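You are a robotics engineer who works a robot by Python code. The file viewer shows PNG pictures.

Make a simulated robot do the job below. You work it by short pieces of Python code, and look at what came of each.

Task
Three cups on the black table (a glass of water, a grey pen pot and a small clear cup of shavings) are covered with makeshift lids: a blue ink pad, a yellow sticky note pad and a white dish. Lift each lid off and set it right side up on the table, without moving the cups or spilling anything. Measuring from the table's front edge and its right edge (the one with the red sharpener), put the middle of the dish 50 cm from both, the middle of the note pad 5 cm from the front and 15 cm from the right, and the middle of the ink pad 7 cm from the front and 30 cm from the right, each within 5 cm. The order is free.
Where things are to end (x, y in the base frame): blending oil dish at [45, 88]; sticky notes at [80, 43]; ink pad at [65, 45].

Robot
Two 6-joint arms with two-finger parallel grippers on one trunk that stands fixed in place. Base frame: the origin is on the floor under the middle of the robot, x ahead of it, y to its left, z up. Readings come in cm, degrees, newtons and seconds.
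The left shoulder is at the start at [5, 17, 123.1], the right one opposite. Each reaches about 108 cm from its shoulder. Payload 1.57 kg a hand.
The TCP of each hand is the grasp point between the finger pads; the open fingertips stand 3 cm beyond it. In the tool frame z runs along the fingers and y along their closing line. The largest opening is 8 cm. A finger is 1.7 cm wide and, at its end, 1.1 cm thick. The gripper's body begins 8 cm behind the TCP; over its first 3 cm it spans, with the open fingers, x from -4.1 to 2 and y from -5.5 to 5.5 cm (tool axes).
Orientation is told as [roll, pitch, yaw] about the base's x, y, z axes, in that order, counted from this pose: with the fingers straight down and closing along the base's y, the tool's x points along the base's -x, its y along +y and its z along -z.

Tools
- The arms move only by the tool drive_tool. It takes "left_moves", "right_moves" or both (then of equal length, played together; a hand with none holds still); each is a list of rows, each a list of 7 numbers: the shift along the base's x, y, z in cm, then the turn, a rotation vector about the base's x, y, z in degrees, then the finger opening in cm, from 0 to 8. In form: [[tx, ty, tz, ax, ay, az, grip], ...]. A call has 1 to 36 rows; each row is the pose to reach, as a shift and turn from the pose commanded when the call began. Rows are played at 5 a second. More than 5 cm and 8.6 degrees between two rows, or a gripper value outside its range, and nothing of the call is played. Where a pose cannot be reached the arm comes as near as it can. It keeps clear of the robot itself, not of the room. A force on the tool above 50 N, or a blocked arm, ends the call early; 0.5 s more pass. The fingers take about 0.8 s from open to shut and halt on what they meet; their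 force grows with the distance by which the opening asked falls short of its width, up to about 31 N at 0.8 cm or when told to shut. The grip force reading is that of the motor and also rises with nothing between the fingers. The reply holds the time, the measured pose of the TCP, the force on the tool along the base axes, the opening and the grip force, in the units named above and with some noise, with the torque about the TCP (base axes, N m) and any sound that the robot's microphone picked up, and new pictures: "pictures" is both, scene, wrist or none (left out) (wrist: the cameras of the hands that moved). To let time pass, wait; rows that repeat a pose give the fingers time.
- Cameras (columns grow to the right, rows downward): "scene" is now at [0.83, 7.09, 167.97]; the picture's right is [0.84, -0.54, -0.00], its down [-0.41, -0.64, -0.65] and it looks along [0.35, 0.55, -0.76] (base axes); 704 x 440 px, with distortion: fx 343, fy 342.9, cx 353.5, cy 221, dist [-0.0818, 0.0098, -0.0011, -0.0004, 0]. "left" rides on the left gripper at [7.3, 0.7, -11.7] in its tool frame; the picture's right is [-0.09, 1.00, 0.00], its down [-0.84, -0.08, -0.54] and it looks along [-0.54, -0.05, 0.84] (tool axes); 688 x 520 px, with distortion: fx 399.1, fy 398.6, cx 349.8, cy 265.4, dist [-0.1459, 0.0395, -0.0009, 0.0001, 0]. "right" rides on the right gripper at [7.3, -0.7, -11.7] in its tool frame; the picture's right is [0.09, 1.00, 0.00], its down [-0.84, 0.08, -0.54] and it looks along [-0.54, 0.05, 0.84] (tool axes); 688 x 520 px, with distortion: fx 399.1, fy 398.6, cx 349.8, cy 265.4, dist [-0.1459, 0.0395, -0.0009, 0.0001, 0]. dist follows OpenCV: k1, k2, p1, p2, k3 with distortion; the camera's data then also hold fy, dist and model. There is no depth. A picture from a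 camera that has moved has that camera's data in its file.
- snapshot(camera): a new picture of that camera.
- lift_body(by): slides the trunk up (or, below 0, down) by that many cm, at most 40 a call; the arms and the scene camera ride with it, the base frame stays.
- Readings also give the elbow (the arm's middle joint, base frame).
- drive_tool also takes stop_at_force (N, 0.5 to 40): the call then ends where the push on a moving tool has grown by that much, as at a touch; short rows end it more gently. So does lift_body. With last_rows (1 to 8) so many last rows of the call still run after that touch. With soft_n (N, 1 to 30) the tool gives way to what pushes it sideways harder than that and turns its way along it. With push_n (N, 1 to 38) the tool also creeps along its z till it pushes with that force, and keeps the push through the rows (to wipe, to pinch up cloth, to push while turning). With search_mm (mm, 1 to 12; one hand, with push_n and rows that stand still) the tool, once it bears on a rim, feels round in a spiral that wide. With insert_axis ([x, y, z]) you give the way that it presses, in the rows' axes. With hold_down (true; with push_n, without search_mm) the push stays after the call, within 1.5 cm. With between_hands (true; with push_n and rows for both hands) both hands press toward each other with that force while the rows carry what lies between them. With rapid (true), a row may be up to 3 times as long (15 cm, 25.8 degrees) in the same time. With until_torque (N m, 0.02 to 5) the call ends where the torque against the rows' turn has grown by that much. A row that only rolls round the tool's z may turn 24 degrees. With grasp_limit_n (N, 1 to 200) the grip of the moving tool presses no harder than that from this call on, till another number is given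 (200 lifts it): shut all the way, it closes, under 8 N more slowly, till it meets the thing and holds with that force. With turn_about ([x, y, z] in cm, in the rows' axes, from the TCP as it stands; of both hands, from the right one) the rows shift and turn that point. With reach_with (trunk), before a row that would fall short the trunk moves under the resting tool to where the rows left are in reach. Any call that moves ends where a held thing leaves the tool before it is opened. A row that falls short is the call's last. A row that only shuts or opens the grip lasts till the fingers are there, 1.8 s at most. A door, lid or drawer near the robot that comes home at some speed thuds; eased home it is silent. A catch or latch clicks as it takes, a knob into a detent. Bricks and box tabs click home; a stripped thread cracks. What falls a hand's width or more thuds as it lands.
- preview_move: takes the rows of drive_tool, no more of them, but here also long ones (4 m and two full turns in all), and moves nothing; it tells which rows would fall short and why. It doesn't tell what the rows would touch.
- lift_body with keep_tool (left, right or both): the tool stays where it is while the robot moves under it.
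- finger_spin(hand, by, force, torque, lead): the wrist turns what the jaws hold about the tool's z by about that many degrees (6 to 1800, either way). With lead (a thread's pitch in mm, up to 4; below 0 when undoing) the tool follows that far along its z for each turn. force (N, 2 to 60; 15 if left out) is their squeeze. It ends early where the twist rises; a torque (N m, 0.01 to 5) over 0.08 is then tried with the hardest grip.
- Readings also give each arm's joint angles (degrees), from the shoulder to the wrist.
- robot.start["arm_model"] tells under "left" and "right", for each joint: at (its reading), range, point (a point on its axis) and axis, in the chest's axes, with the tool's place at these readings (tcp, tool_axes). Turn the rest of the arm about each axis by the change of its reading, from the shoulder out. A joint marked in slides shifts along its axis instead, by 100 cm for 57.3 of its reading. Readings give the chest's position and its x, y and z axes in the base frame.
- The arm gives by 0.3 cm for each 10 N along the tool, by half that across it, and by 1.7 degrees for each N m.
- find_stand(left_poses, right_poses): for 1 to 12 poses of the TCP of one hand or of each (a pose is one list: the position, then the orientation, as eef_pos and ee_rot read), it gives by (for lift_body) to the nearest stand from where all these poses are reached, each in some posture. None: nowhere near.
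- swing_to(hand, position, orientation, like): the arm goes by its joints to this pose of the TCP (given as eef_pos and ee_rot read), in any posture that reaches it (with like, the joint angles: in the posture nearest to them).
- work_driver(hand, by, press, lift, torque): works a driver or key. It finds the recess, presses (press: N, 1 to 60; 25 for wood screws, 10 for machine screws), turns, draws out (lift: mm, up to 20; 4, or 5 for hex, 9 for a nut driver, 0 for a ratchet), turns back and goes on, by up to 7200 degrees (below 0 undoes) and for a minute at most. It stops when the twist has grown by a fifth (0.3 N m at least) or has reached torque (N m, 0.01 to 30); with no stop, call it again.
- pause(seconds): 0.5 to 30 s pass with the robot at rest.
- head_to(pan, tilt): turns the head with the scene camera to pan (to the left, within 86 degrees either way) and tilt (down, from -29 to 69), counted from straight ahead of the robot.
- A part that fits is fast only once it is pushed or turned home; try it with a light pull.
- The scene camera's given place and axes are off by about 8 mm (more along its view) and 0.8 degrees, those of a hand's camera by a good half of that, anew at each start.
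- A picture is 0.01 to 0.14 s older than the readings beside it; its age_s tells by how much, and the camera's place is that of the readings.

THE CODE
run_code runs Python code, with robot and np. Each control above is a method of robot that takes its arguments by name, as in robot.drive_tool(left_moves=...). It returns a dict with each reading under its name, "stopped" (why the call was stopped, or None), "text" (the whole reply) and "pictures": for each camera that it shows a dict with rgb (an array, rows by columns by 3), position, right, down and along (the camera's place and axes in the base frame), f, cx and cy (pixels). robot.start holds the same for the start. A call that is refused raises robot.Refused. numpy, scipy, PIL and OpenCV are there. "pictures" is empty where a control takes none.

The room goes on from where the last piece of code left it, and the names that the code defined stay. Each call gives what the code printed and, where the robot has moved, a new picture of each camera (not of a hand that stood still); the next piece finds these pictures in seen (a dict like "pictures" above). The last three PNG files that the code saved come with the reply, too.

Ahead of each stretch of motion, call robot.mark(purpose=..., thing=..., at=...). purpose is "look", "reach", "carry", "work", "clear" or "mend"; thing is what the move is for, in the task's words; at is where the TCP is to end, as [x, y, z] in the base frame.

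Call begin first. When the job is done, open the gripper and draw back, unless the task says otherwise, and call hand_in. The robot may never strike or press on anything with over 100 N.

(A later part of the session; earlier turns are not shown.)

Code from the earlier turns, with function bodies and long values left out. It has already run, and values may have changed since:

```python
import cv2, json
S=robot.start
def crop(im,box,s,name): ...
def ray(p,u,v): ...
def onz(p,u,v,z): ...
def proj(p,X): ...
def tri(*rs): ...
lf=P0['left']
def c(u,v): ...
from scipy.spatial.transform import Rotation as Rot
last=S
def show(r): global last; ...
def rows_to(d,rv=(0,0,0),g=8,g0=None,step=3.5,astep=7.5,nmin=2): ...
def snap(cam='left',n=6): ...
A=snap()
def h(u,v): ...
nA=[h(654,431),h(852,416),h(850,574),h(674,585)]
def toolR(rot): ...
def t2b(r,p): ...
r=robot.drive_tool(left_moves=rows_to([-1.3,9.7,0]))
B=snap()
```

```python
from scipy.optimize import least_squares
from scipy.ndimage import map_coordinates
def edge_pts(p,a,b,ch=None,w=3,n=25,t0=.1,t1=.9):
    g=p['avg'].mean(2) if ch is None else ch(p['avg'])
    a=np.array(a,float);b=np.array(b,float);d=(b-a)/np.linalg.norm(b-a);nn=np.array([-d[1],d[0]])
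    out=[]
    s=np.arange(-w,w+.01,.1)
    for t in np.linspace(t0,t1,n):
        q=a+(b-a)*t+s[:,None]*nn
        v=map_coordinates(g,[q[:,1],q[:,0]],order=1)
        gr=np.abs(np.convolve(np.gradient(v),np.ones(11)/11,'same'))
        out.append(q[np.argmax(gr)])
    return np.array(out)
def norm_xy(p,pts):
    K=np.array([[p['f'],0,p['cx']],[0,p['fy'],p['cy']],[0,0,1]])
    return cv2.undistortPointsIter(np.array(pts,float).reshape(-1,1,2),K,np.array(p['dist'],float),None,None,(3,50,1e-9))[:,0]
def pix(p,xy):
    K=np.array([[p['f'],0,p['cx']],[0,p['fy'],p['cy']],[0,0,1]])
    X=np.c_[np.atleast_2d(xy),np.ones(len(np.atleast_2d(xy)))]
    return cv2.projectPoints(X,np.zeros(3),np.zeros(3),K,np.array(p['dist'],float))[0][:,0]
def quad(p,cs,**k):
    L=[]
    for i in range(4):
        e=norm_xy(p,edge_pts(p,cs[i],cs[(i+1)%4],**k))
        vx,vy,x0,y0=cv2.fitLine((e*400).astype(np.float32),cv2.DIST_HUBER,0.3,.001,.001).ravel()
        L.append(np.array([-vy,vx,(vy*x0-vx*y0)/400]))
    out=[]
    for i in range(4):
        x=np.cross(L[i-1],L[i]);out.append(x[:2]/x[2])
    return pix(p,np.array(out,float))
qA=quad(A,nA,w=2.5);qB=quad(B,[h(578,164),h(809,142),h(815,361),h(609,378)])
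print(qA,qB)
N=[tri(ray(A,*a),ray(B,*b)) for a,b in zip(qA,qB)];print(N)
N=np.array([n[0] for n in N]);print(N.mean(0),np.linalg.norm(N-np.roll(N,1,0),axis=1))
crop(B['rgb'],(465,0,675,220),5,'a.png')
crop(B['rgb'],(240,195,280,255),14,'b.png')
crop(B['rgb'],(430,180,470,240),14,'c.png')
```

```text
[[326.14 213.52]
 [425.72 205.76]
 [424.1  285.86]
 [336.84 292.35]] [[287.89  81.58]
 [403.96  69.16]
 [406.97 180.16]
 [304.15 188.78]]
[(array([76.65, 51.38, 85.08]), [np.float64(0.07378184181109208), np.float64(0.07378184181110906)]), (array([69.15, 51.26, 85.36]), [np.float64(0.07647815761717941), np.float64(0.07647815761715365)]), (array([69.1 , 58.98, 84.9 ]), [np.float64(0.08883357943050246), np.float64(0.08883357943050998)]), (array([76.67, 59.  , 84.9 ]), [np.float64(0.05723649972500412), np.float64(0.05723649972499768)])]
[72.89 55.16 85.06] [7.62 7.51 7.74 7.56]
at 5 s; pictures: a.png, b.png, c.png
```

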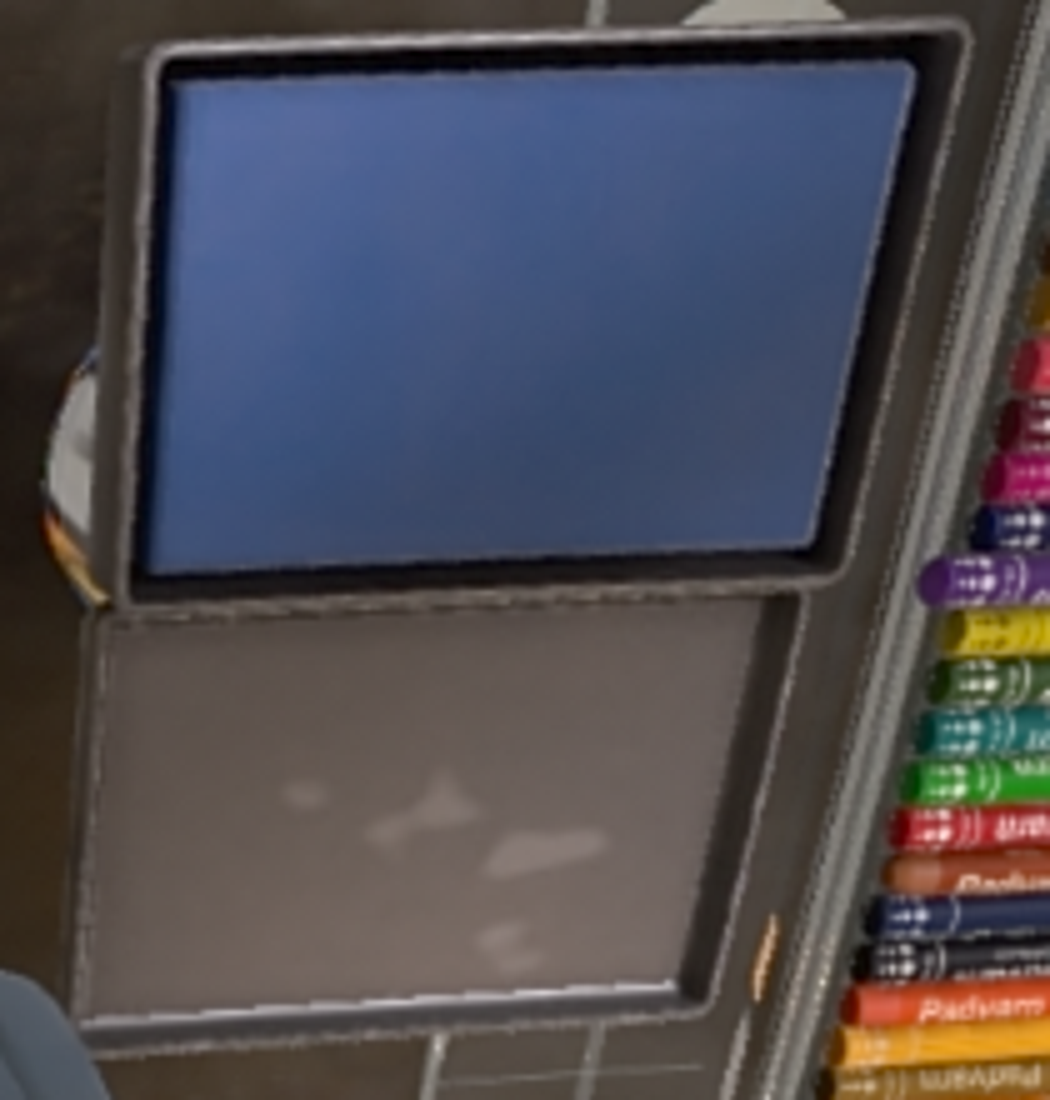

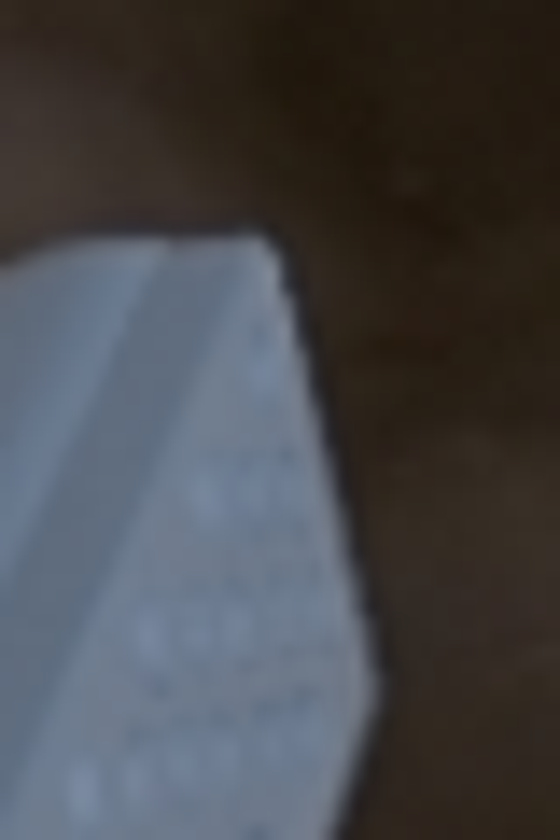

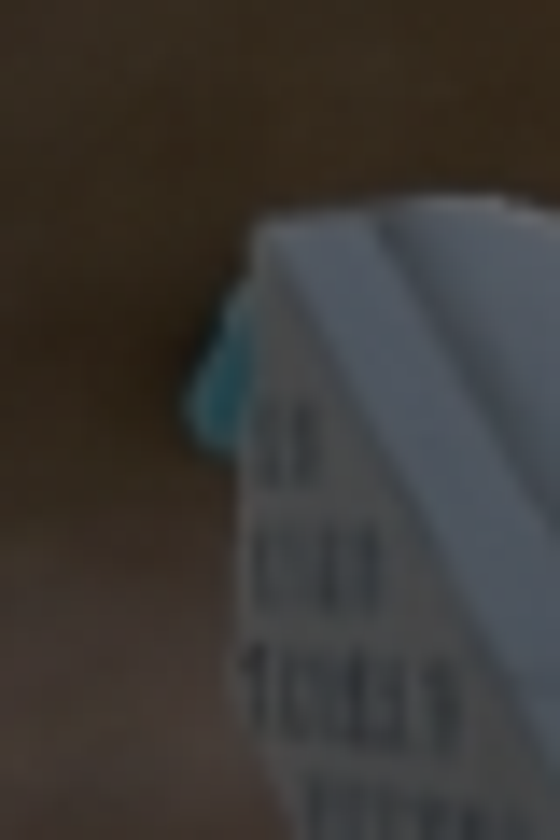

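```python
r=robot.lift_body(by=-11);show(r);rC=r
C=snap();crop(C['rgb'],(220,80,500,320),5,'a.png')
```

```text
{'stopped': None, 't': 6.9, 'left_eef_pos': [73.02, 55.72, 89.76], 'left_ee_rot': [-0.1, -0.1, 90.2], 'left_wrist_force': [-0.1, 0.5, 0.1], 'left_torque': [0.02, 0.0, 0.0], 'left_width': 7.98, 'left_finger_force': 0.0, 'left_joint angles': [29.7, 0.0, 9.8, 11.9, 0.0, -89.7, 60.5], 'chest position': [0.25, 0.04, 111.8]}
at 7 s; pictures: scene, right, left, a.png
```

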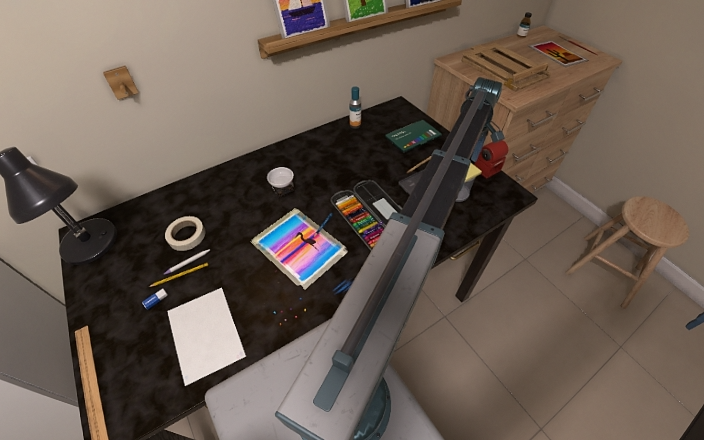

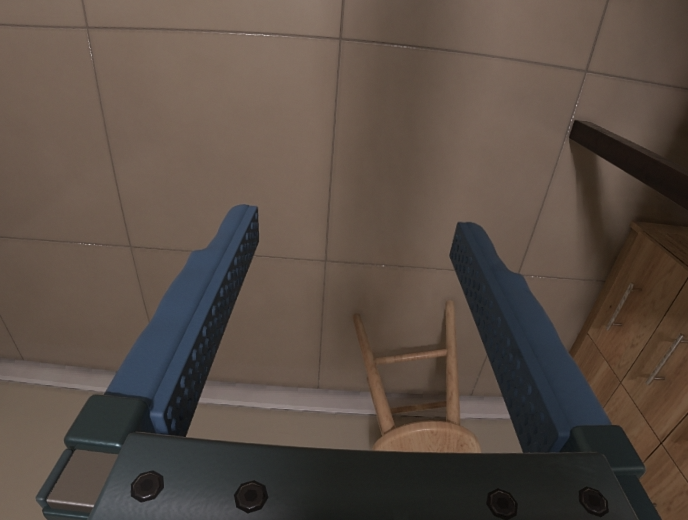

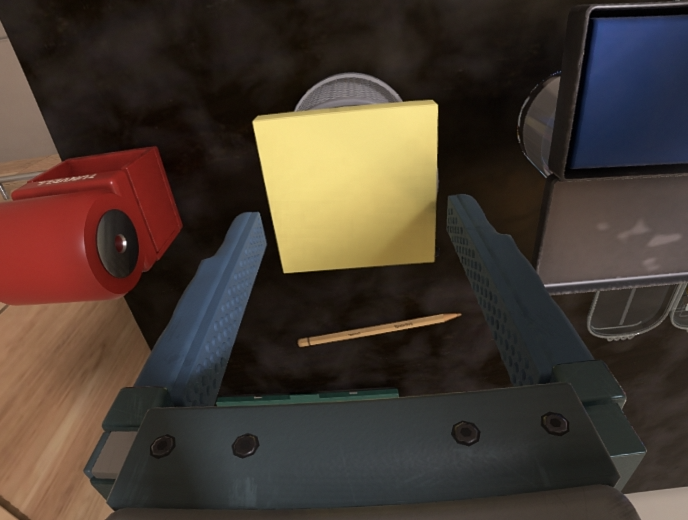

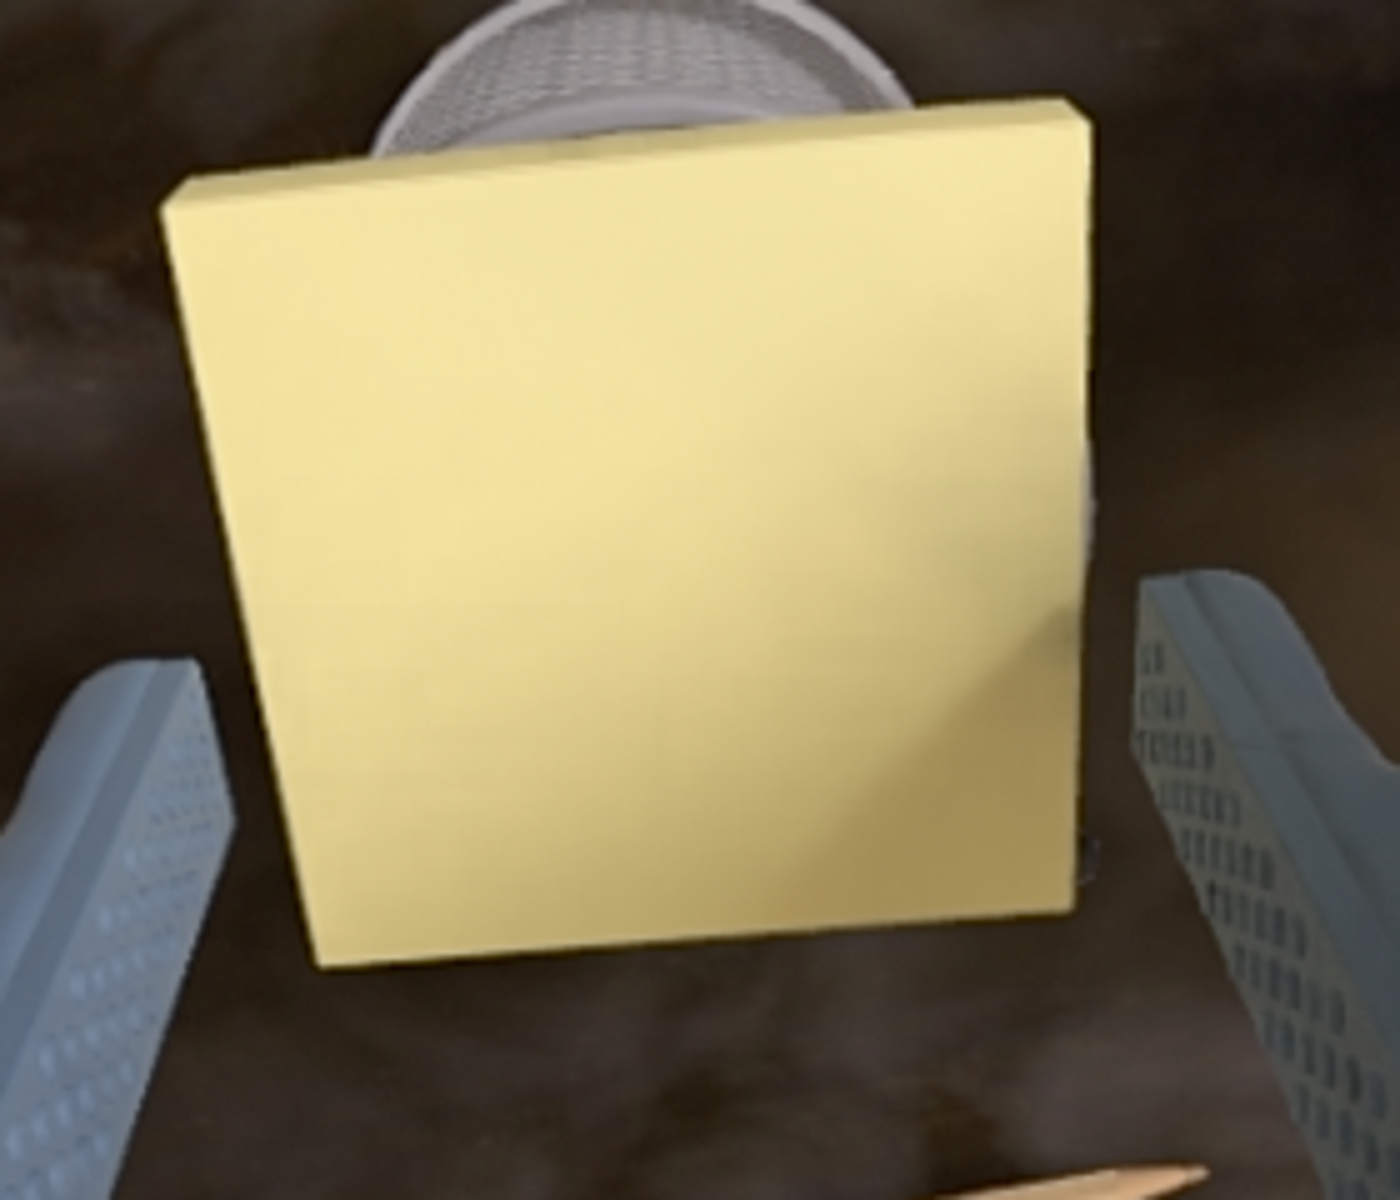

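```python
def cc(box,s): return lambda u,v:(box[0]+u/s-.5,box[1]+v/s-.5)
f=cc((220,80),5)
cC=[f(162,208),f(1092,124),f(1074,909),f(317,969)]
qC=quad(C,cC,w=2);print(qC,cC)
qC[0]=cC[0];qC[1]=cC[1]
botC=[f(188,177),f(1066,98)]
fa=cc((310,150),7)
tA=np.array([fa(116,452),fa(812,394),qA[2],qA[3]]);botA=[fa(121,409),fa(800,357)]
tB=np.array([h(577,166),h(809,143),qB[2],qB[3]])
# nominal mount
al=np.array([-0.538,-0.0495,0.8415]);al/=np.linalg.norm(al);ri=np.array([-0.0916,0.9958,0]);ri-=al*(ri@al);ri/=np.linalg.norm(ri);dn=np.cross(al,ri)
TOOL=dict(A);TOOL.update(position=np.array([7.3,0.67,-11.7]),right=ri,down=dn,along=al)
def corr(p,x):
    R=np.array([p['right'],p['down'],p['along']]).T
    U,_,V=np.linalg.svd(R);R=U@V
    q=dict(p);R2=R@Rot.from_rotvec(np.radians(x[3:6])).as_matrix()
    q.update(position=p['position']+R@x[:3],right=R2[:,0],down=R2[:,1],along=R2[:,2]);return q
tips=np.array([[258.8,211.3],[266.8,243.8],[447.5,195.1],[446.1,228.8]])
fb=cc((465,0),5);fa2=cc((470,135),6)
pts=[{'A':h(893,632),'B':h(877,501),'C':(461.5,314)},
     {'A':h(660,673),'B':h(616,551),'C':(298.3,343)},
     {'A':h(244,105),'L':(546.2,236.8)},
     {'A':h(803,740),'B':h(779,636),'C':(398.5,387)},
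     {'A':fa2(968,125),'B':fb(912,63)},{'A':fa2(860,552),'B':fb(815,540)},{'B':fb(148,575),'C':(572,168)},{'B':fb(175,83),'A':fa2(232,160),'C':(593,18)}]
V={'A':A,'B':B,'C':C,'L':lf}
def padpts(y,dz=0):
    c,s=np.cos(np.radians(y[4])),np.sin(np.radians(y[4]))
    return np.array([[y[0]+y[3]/2*(a*c-b*s),y[1]+y[3]/2*(a*s+b*c),y[2]-dz] for a,b in((1,-1),(-1,-1),(-1,1),(1,1))])
def res(x):
    W={k:corr(v,x) for k,v in V.items()}
    for i,k in enumerate('ABCL'):
        W[k]=corr(W[k],x[13+6*i:19+6*i])
    y=x[6:12];w=x[12]
    o=[x[:3]/.5,x[3:6]/.5,(x[13:37].reshape(4,6)/[.04,.04,.04,.06,.06,.06]).ravel()]
    o.append(((proj(corr(TOOL,x),[[w,-3.99,3],[-w,-3.99,3],[w,3.99,3],[-w,3.99,3]])-tips)/.6).ravel())
    for k,t in(('A',tA),('B',tB),('C',qC)): o.append(((proj(W[k],padpts(y))-t)/.5).ravel())
    for k,t in(('A',botA),('C',botC)): o.append(((proj(W[k],padpts(y,y[5])[:2])-t)/.5).ravel())
    for i,p in enumerate(pts):
        for k,uv in p.items(): o.append((proj(W[k],x[37+3*i:40+3*i])[0]-uv)/.8)
    return np.concatenate(o)
x0=np.r_[np.zeros(6),72.9,55.2,85,7.6,0,1,.85,np.zeros(24),np.concatenate([tri(*[ray(V[k],*uv) for k,uv in p.items()])[0] for p in pts])]
so=least_squares(res,x0,loss='soft_l1');X=so.x
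sd=np.sqrt(np.diag(np.linalg.inv(so.jac.T@so.jac)))
print(X[:13],sd[:13],so.cost,X[37:].reshape(-1,3),sep='\n');print(so.fun[30:])
def tcp_of(p):
    R=np.array([p['right'],p['down'],p['along']]).T@np.array([ri,dn,al])
    return p['position']-R@TOOL['position'],R
print(tcp_of(A)[0],tcp_of(B)[0],tcp_of(C))
```

```text
[[252.15 120.64]
 [437.76 103.81]
 [434.02 261.32]
 [282.91 272.68]] [(251.9, 121.1), (437.9, 104.3), (434.3, 261.3), (282.9, 273.3)]
[-0.32  0.12 -0.77 -0.21  0.47 -0.1  72.93 54.99 85.72  7.54  0.19  1.03
  0.8 ]
[0.09 0.06 0.06 0.19 0.28 0.18 0.05 0.07 0.15 0.05 0.24 0.05 0.02]
11.854584809130822
[[64.45 71.23 75.51]
 [79.3  73.29 75.59]
 [94.92 38.38 74.32]
 [70.14 80.79 75.24]
 [53.17 48.18 85.37]
 [53.17 54.22 85.59]
 [63.06 54.26 85.85]
 [62.97 48.23 85.34]]
[ 0.64 -0.82 -0.58 -0.62  0.08  0.75 -0.    1.04  0.88 -0.97  0.06  0.26
  0.    0.43 -0.22  0.23 -0.04 -1.19 -0.35  0.56 -0.72  0.66  0.19  0.14
  0.2  -0.81 -0.81 -0.99  0.35  0.41  0.92  0.52  0.64 -0.15 -0.94 -0.25
 -0.16  0.61  0.01  0.1   0.01 -0.18  0.11 -0.05 -0.1   0.17 -0.15 -0.01
  0.47 -0.   -0.24  0.01 -0.67  0.11  0.02 -1.12 -0.13 -0.46  0.38  0.04
 -0.2   0.29  0.37  0.04 -0.29 -0.03  0.69  0.07 -0.55 -0.04  0.54 -0.97
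 -0.34  0.49  0.41  0.52  0.19  0.44 -0.36 -0.57]
[ 74.4   45.86 100.89] [ 72.86  55.55 100.93] (array([72.85, 55.56, 89.85]), array([[ 0., -1.,  0.],
       [-1., -0.,  0.],
       [-0., -0., -1.]]))
at 7 s; pictures: none, as the robot has not moved
```

```python
XC=X[:6].copy()
r=robot.lift_body(by=-1.85,stop_at_force=2.5);show(r)
D=snap();crop(D['rgb'],(220,80,500,320),5,'a.png');print(tcp_of(D)[0])
print(proj(corr(D,XC),padpts(X[6:12])))
print(quad(D,proj(corr(D,XC),padpts(X[6:12])),w=3))
```

```text
{'stopped': None, 't': 8.7, 'left_eef_pos': [72.97, 55.78, 87.98], 'left_ee_rot': [-0.1, -0.1, 90.2], 'left_wrist_force': [0.5, 0.2, -0.6], 'left_torque': [0.0, 0.03, 0.03], 'left_width': 7.98, 'left_finger_force': 0.0, 'left_joint angles': [29.7, 0.0, 9.8, 11.9, 0.0, -89.7, 60.5], 'chest position': [0.25, 0.09, 110.22]}
[72.81 55.61 88.03]
[[239.75 130.97]
 [445.77 112.43]
 [439.98 282.42]
 [276.53 294.23]]
[[240.93 131.14]
 [445.07 112.58]
 [439.55 281.19]
 [277.46 293.1 ]]
at 9 s; pictures: scene, right, left, a.png
```

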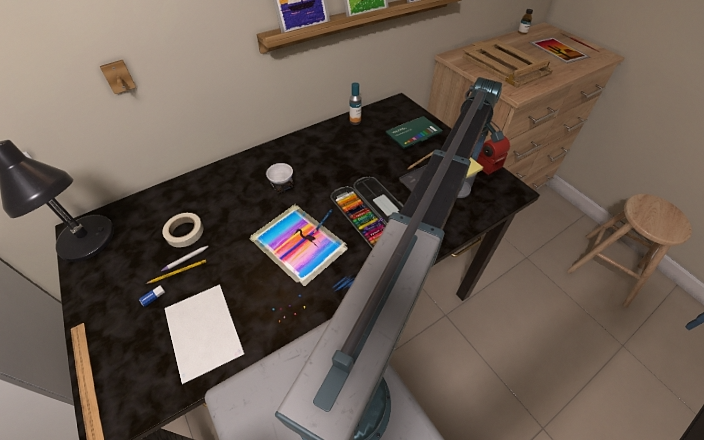

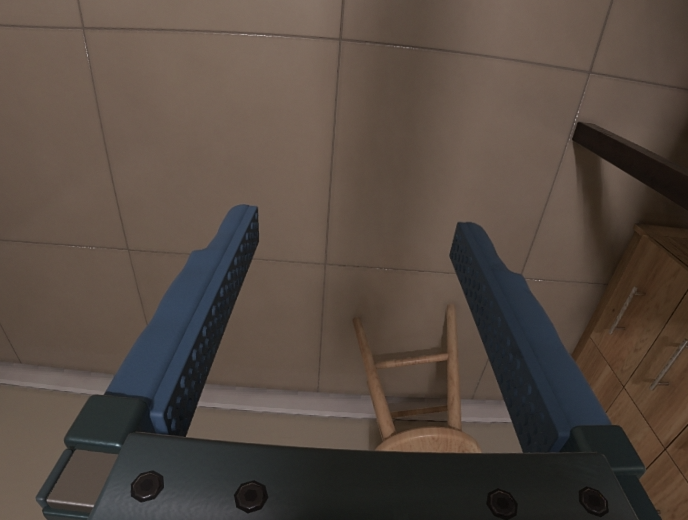

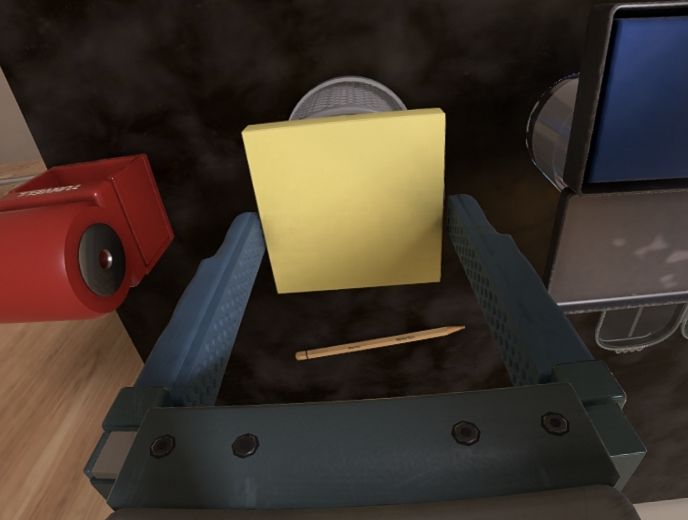

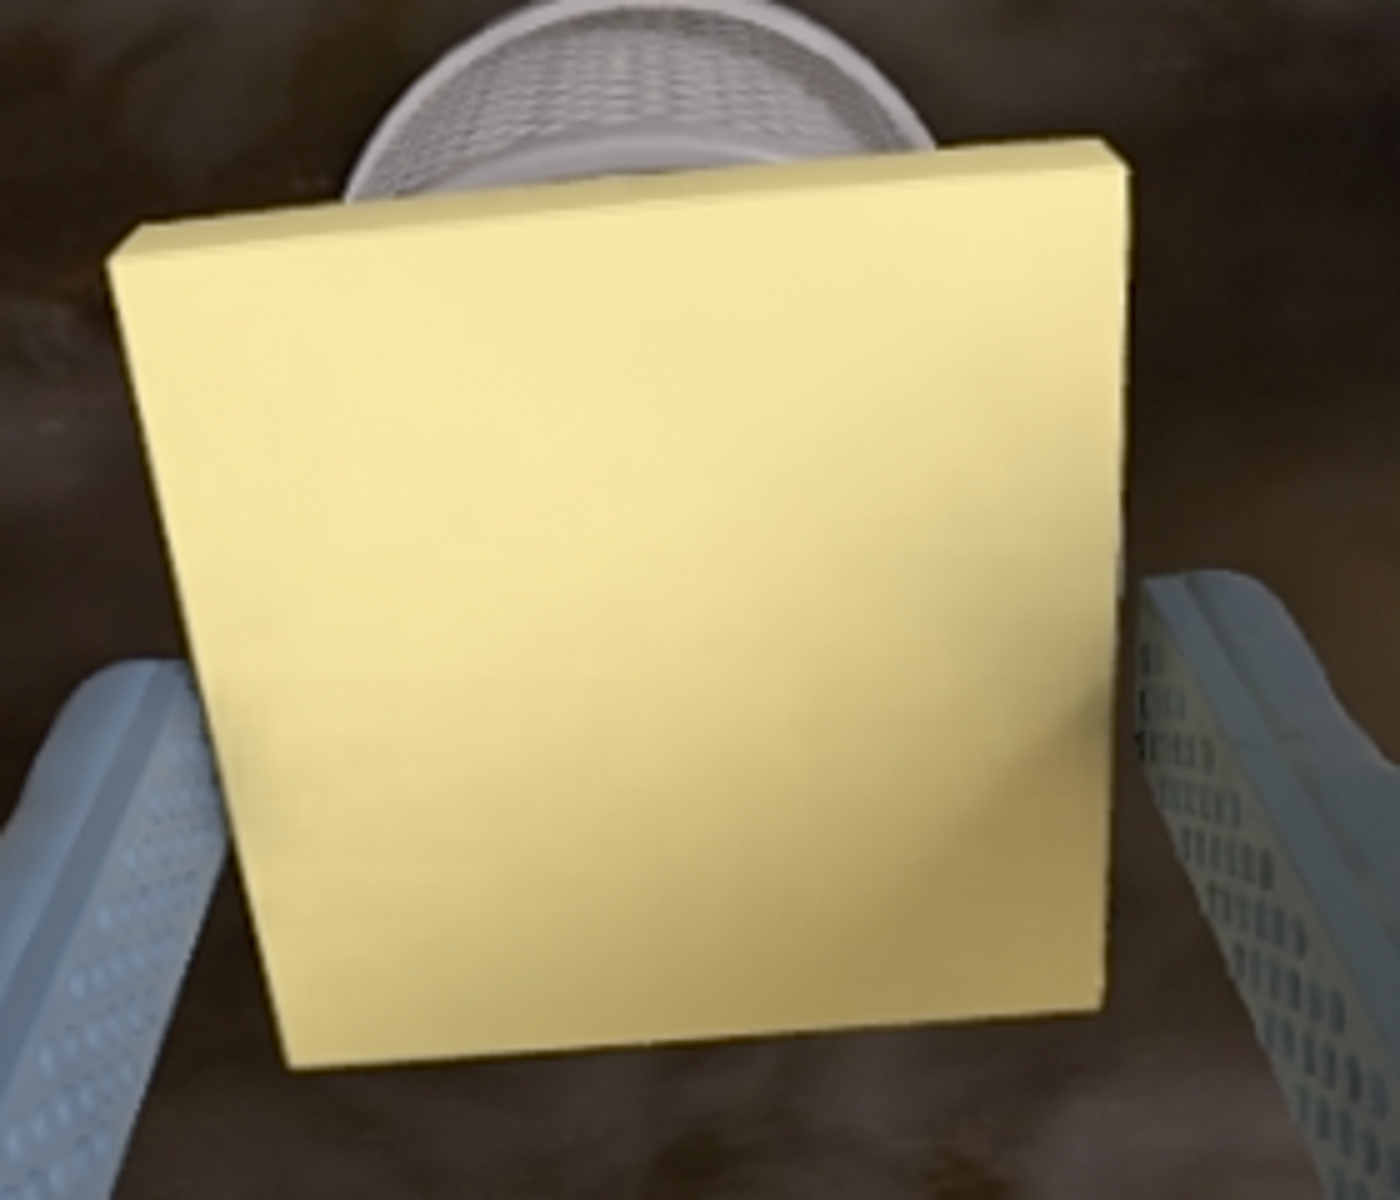

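```python
r=robot.drive_tool(left_moves=[[0,0,0,0,0,0,0]],grasp_limit_n=10);show(r)
if 7.1<r['left_width']<7.75:
    robot.mark(purpose='carry',thing='yellow sticky note pad',at=[80,43.6,78.3])
    r=robot.lift_body(by=3);show(r)
E=snap();crop(E['rgb'],(220,40,500,320),4,'a.png');print(tcp_of(E)[0])
```

```text
{'stopped': None, 't': 9.9, 'left_eef_pos': [73.02, 55.83, 87.99], 'left_ee_rot': [0.0, 0.0, 90.2], 'left_wrist_force': [0.8, -0.1, 0.4], 'left_torque': [0.02, -0.03, 0.02], 'left_width': 7.53, 'left_finger_force': 8.2, 'left_joint angles': [29.7, 0.0, 9.8, 12.0, 0.0, -89.9, 60.5], 'chest position': [0.24, 0.08, 110.23]}
{'stopped': None, 't': 10.9, 'left_eef_pos': [72.97, 55.7, 90.93], 'left_ee_rot': [0.0, 0.0, 90.2], 'left_wrist_force': [0.6, -0.5, -0.7], 'left_torque': [-0.03, -0.01, -0.04], 'left_width': 7.53, 'left_finger_force': 8.9, 'left_joint angles': [29.7, 0.0, 9.8, 12.0, 0.0, -89.9, 60.5], 'chest position': [0.15, 0.04, 113.0]}
[72.92 55.61 91.06]
at 11 s; pictures: scene, right, left, a.png
```

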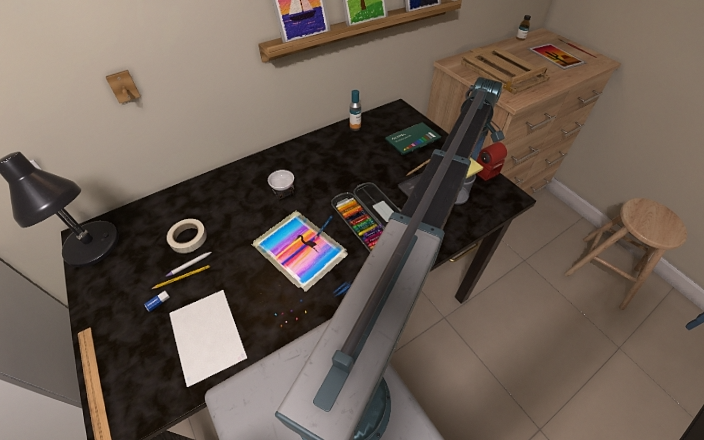

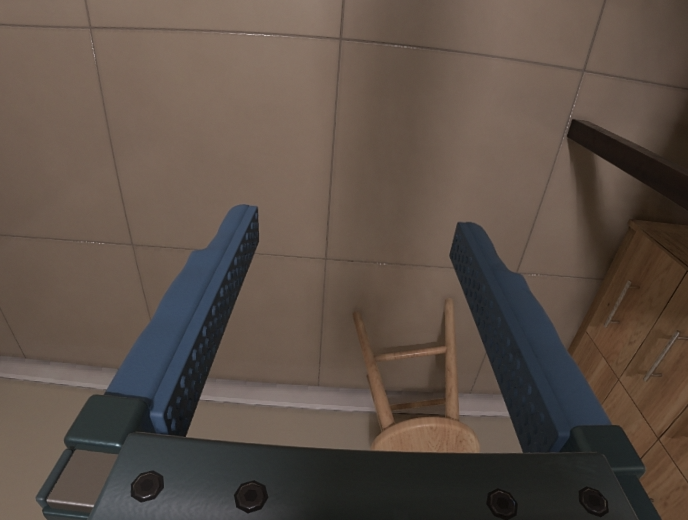

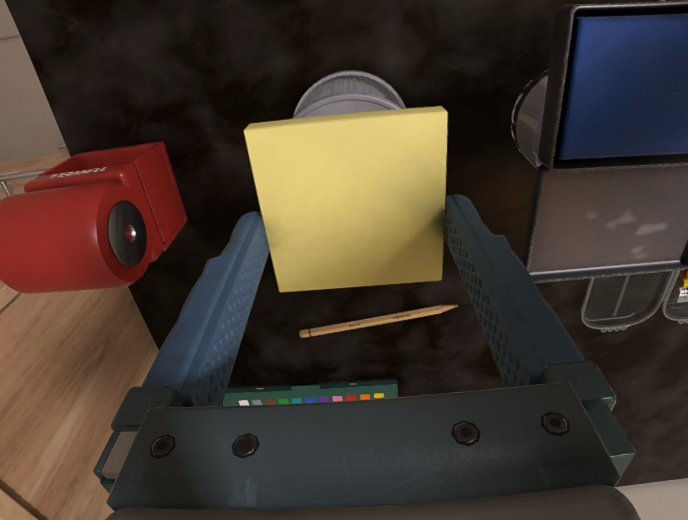

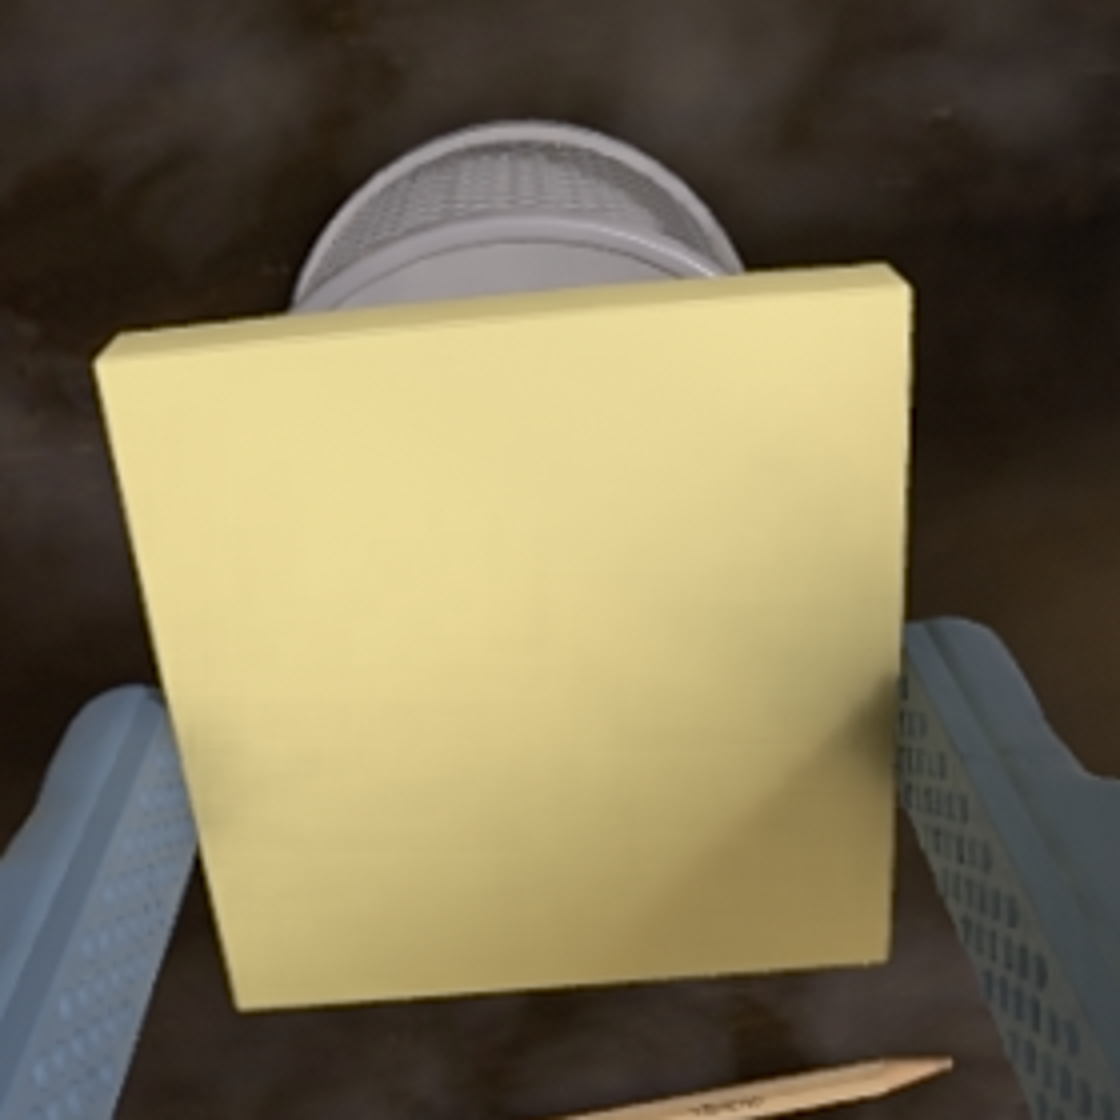

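```python
r=robot.drive_tool(left_moves=rows_to([7.05,-12.1,0],g=0));show(r)
F=snap()
r=robot.lift_body(by=-11.3);show(r)
r=robot.lift_body(by=-2.0,stop_at_force=2.5);show(r);print(r['text'])
G=snap();crop(G['rgb'],(0,0,688,520),2,'a.png');crop(F['rgb'],(0,0,688,520),2,'b.png');print(tcp_of(G)[0])
```

```text
{'stopped': None, 't': 12.6, 'left_eef_pos': [80.09, 43.48, 90.93], 'left_ee_rot': [0.1, -0.1, 90.2], 'left_wrist_force': [0.2, 0.1, -0.5], 'left_torque': [0.01, 0.02, 0.01], 'left_width': 7.53, 'left_finger_force': 8.7, 'left_joint angles': [19.4, 0.0, 10.2, 12.3, -0.1, -89.9, 70.8], 'chest position': [0.16, 0.0, 113.0]}
{'stopped': None, 't': 14.5, 'left_eef_pos': [80.05, 43.41, 79.78], 'left_ee_rot': [0.0, 0.0, 90.2], 'left_wrist_force': [-0.2, -0.1, -0.1], 'left_torque': [0.01, 0.0, 0.0], 'left_width': 7.53, 'left_finger_force': 9.1, 'left_joint angles': [19.4, 0.0, 10.3, 12.3, 0.0, -89.9, 70.7], 'chest position': [0.23, 0.1, 101.97]}
{'stopped': 'the force on the tool changed by as much as was asked; the commanded pose is now the measured one', 't': 16.2, 'left_eef_pos': [79.95, 43.41, 78.2], 'left_ee_rot': [0.0, 0.0, 90.2], 'left_wrist_force': [0.1, 1.0, -0.7], 'left_torque': [0.0, -0.03, 0.01], 'left_width': 7.53, 'left_finger_force': 8.5, 'left_joint angles': [19.4, 0.0, 10.2, 12.3, 0.0, -89.9, 70.8], 'chest position': [0.23, -0.04, 100.33]}
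t: 16.2
left_eef_pos: [79.95, 43.41, 78.2]
left_ee_rot: [0.0, 0.0, 90.2]
left_wrist_force: [0.1, 1.0, -0.7]
left_torque: [0.0, -0.03, 0.01]
left_width: 7.53
left_finger_force: 8.5
left_joint angles: [19.4, 0.0, 10.2, 12.3, 0.0, -89.9, 70.8]
left_elbow: [70.26, 39.75, 100.44]
right_eef_pos: [79.46, -17.1, 78.19]
right_ee_rot: [0.0, 0.2, 0.0]
right_wrist_force: [-0.2, 0.9, -0.5]
right_torque: [0.02, -0.02, 0.0]
right_width: 7.99
right_finger_force: 0.1
right_joint angles: [0.0, 0.0, 8.8, 10.8, 0.0, -90.0, 0.0]
right_elbow: [69.27, -16.81, 100.69]
trunk travel left (down, up): [-50.9, 46.1]
chest position: [0.23, -0.04, 100.33]
chest axes: [[1.0, 0.0, -0.0018], [0.0, 1.0, -0.0004], [0.0018, 0.0004, 1.0]]
head pan, tilt: [57.4, 49.6]
stopped: the force on the tool changed by as much as was asked; the commanded pose is now the measured one
[79.99 43.33 78.43]
at 16 s; pictures: scene, right, left, a.png, b.png
```

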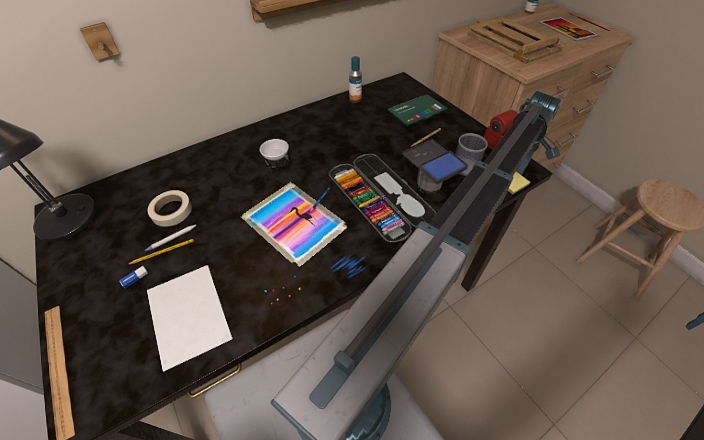

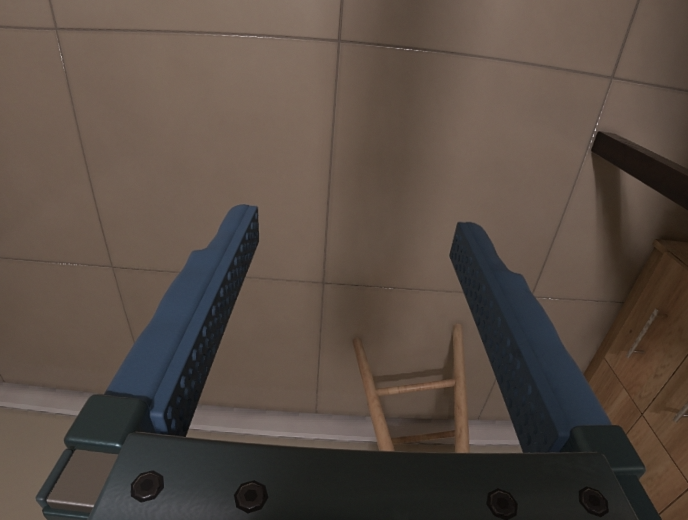

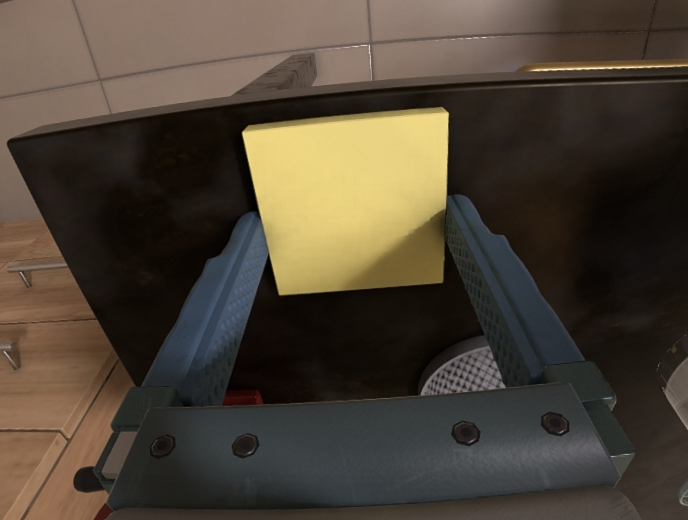

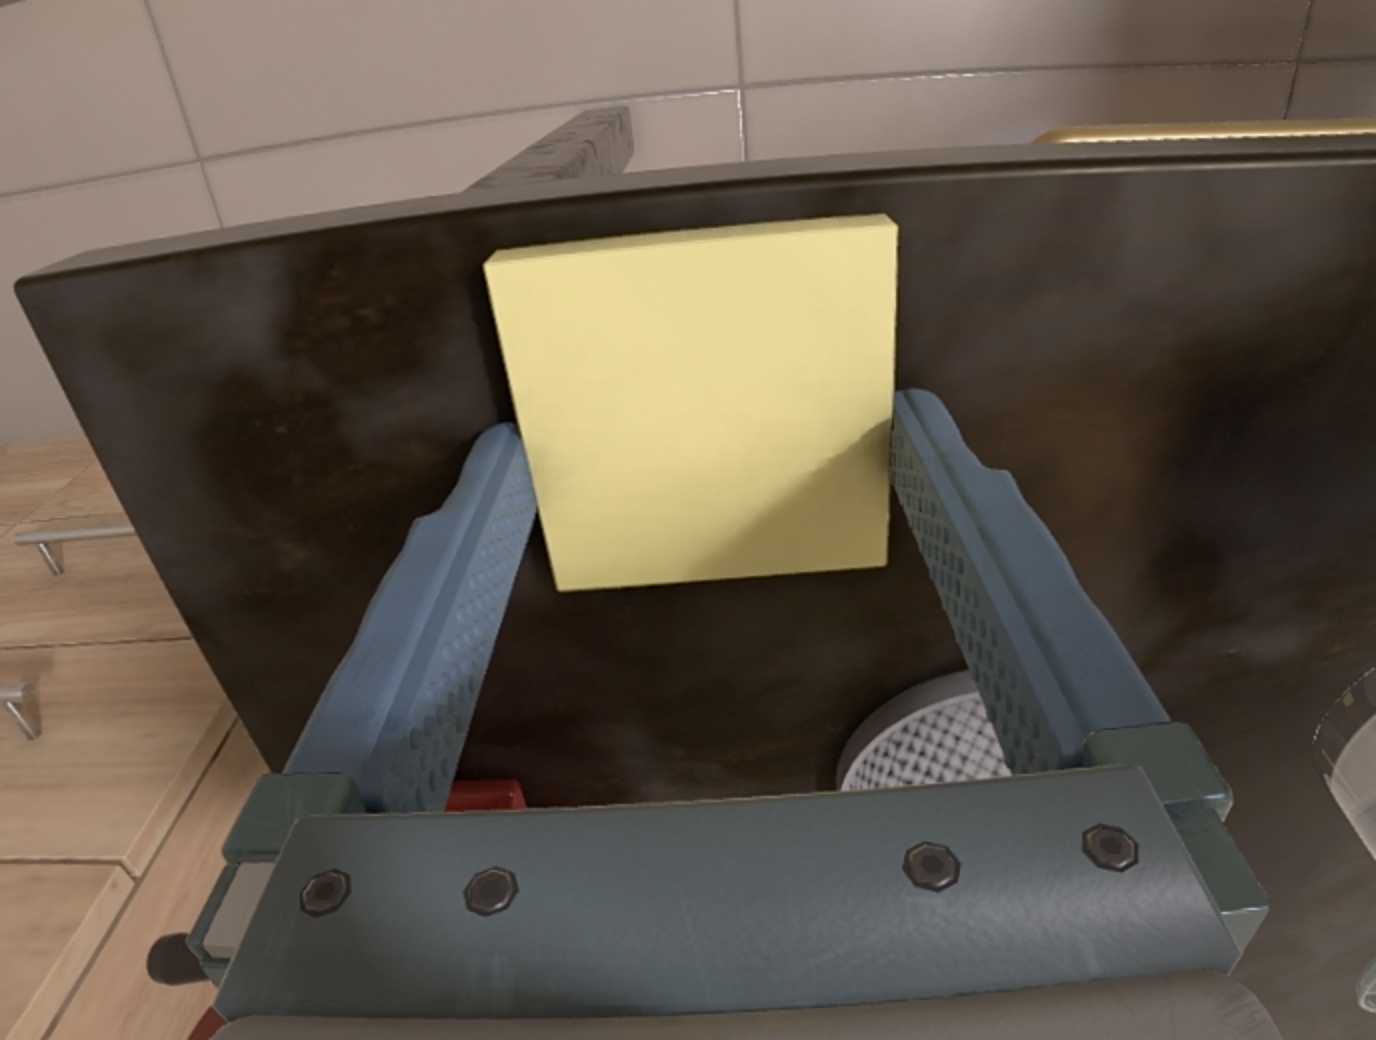

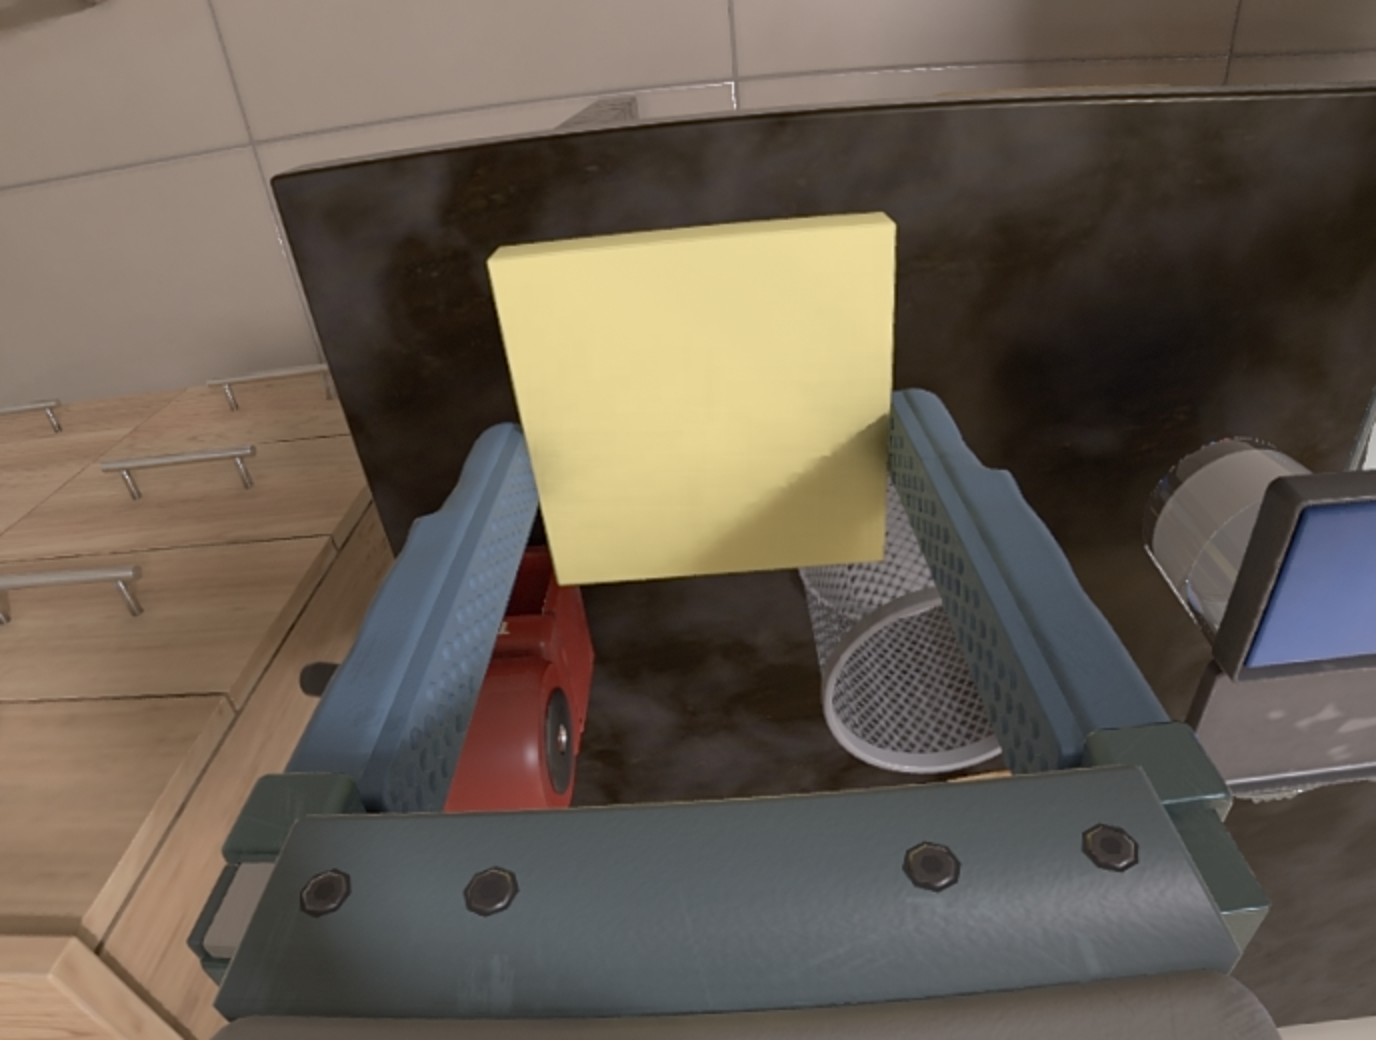

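```python
def br(p,g=.55): return (255*(p['avg']/255)**g).astype(np.uint8)
crop(br(C),(500,0,688,310),4,'a.png')
crop(br(F),(560,200,688,410),6,'b.png')
SG=snap('scene');crop(br(SG),(390,120,500,205),10,'c.png')
```

```text
at 16 s; pictures: a.png, b.png, c.png
```

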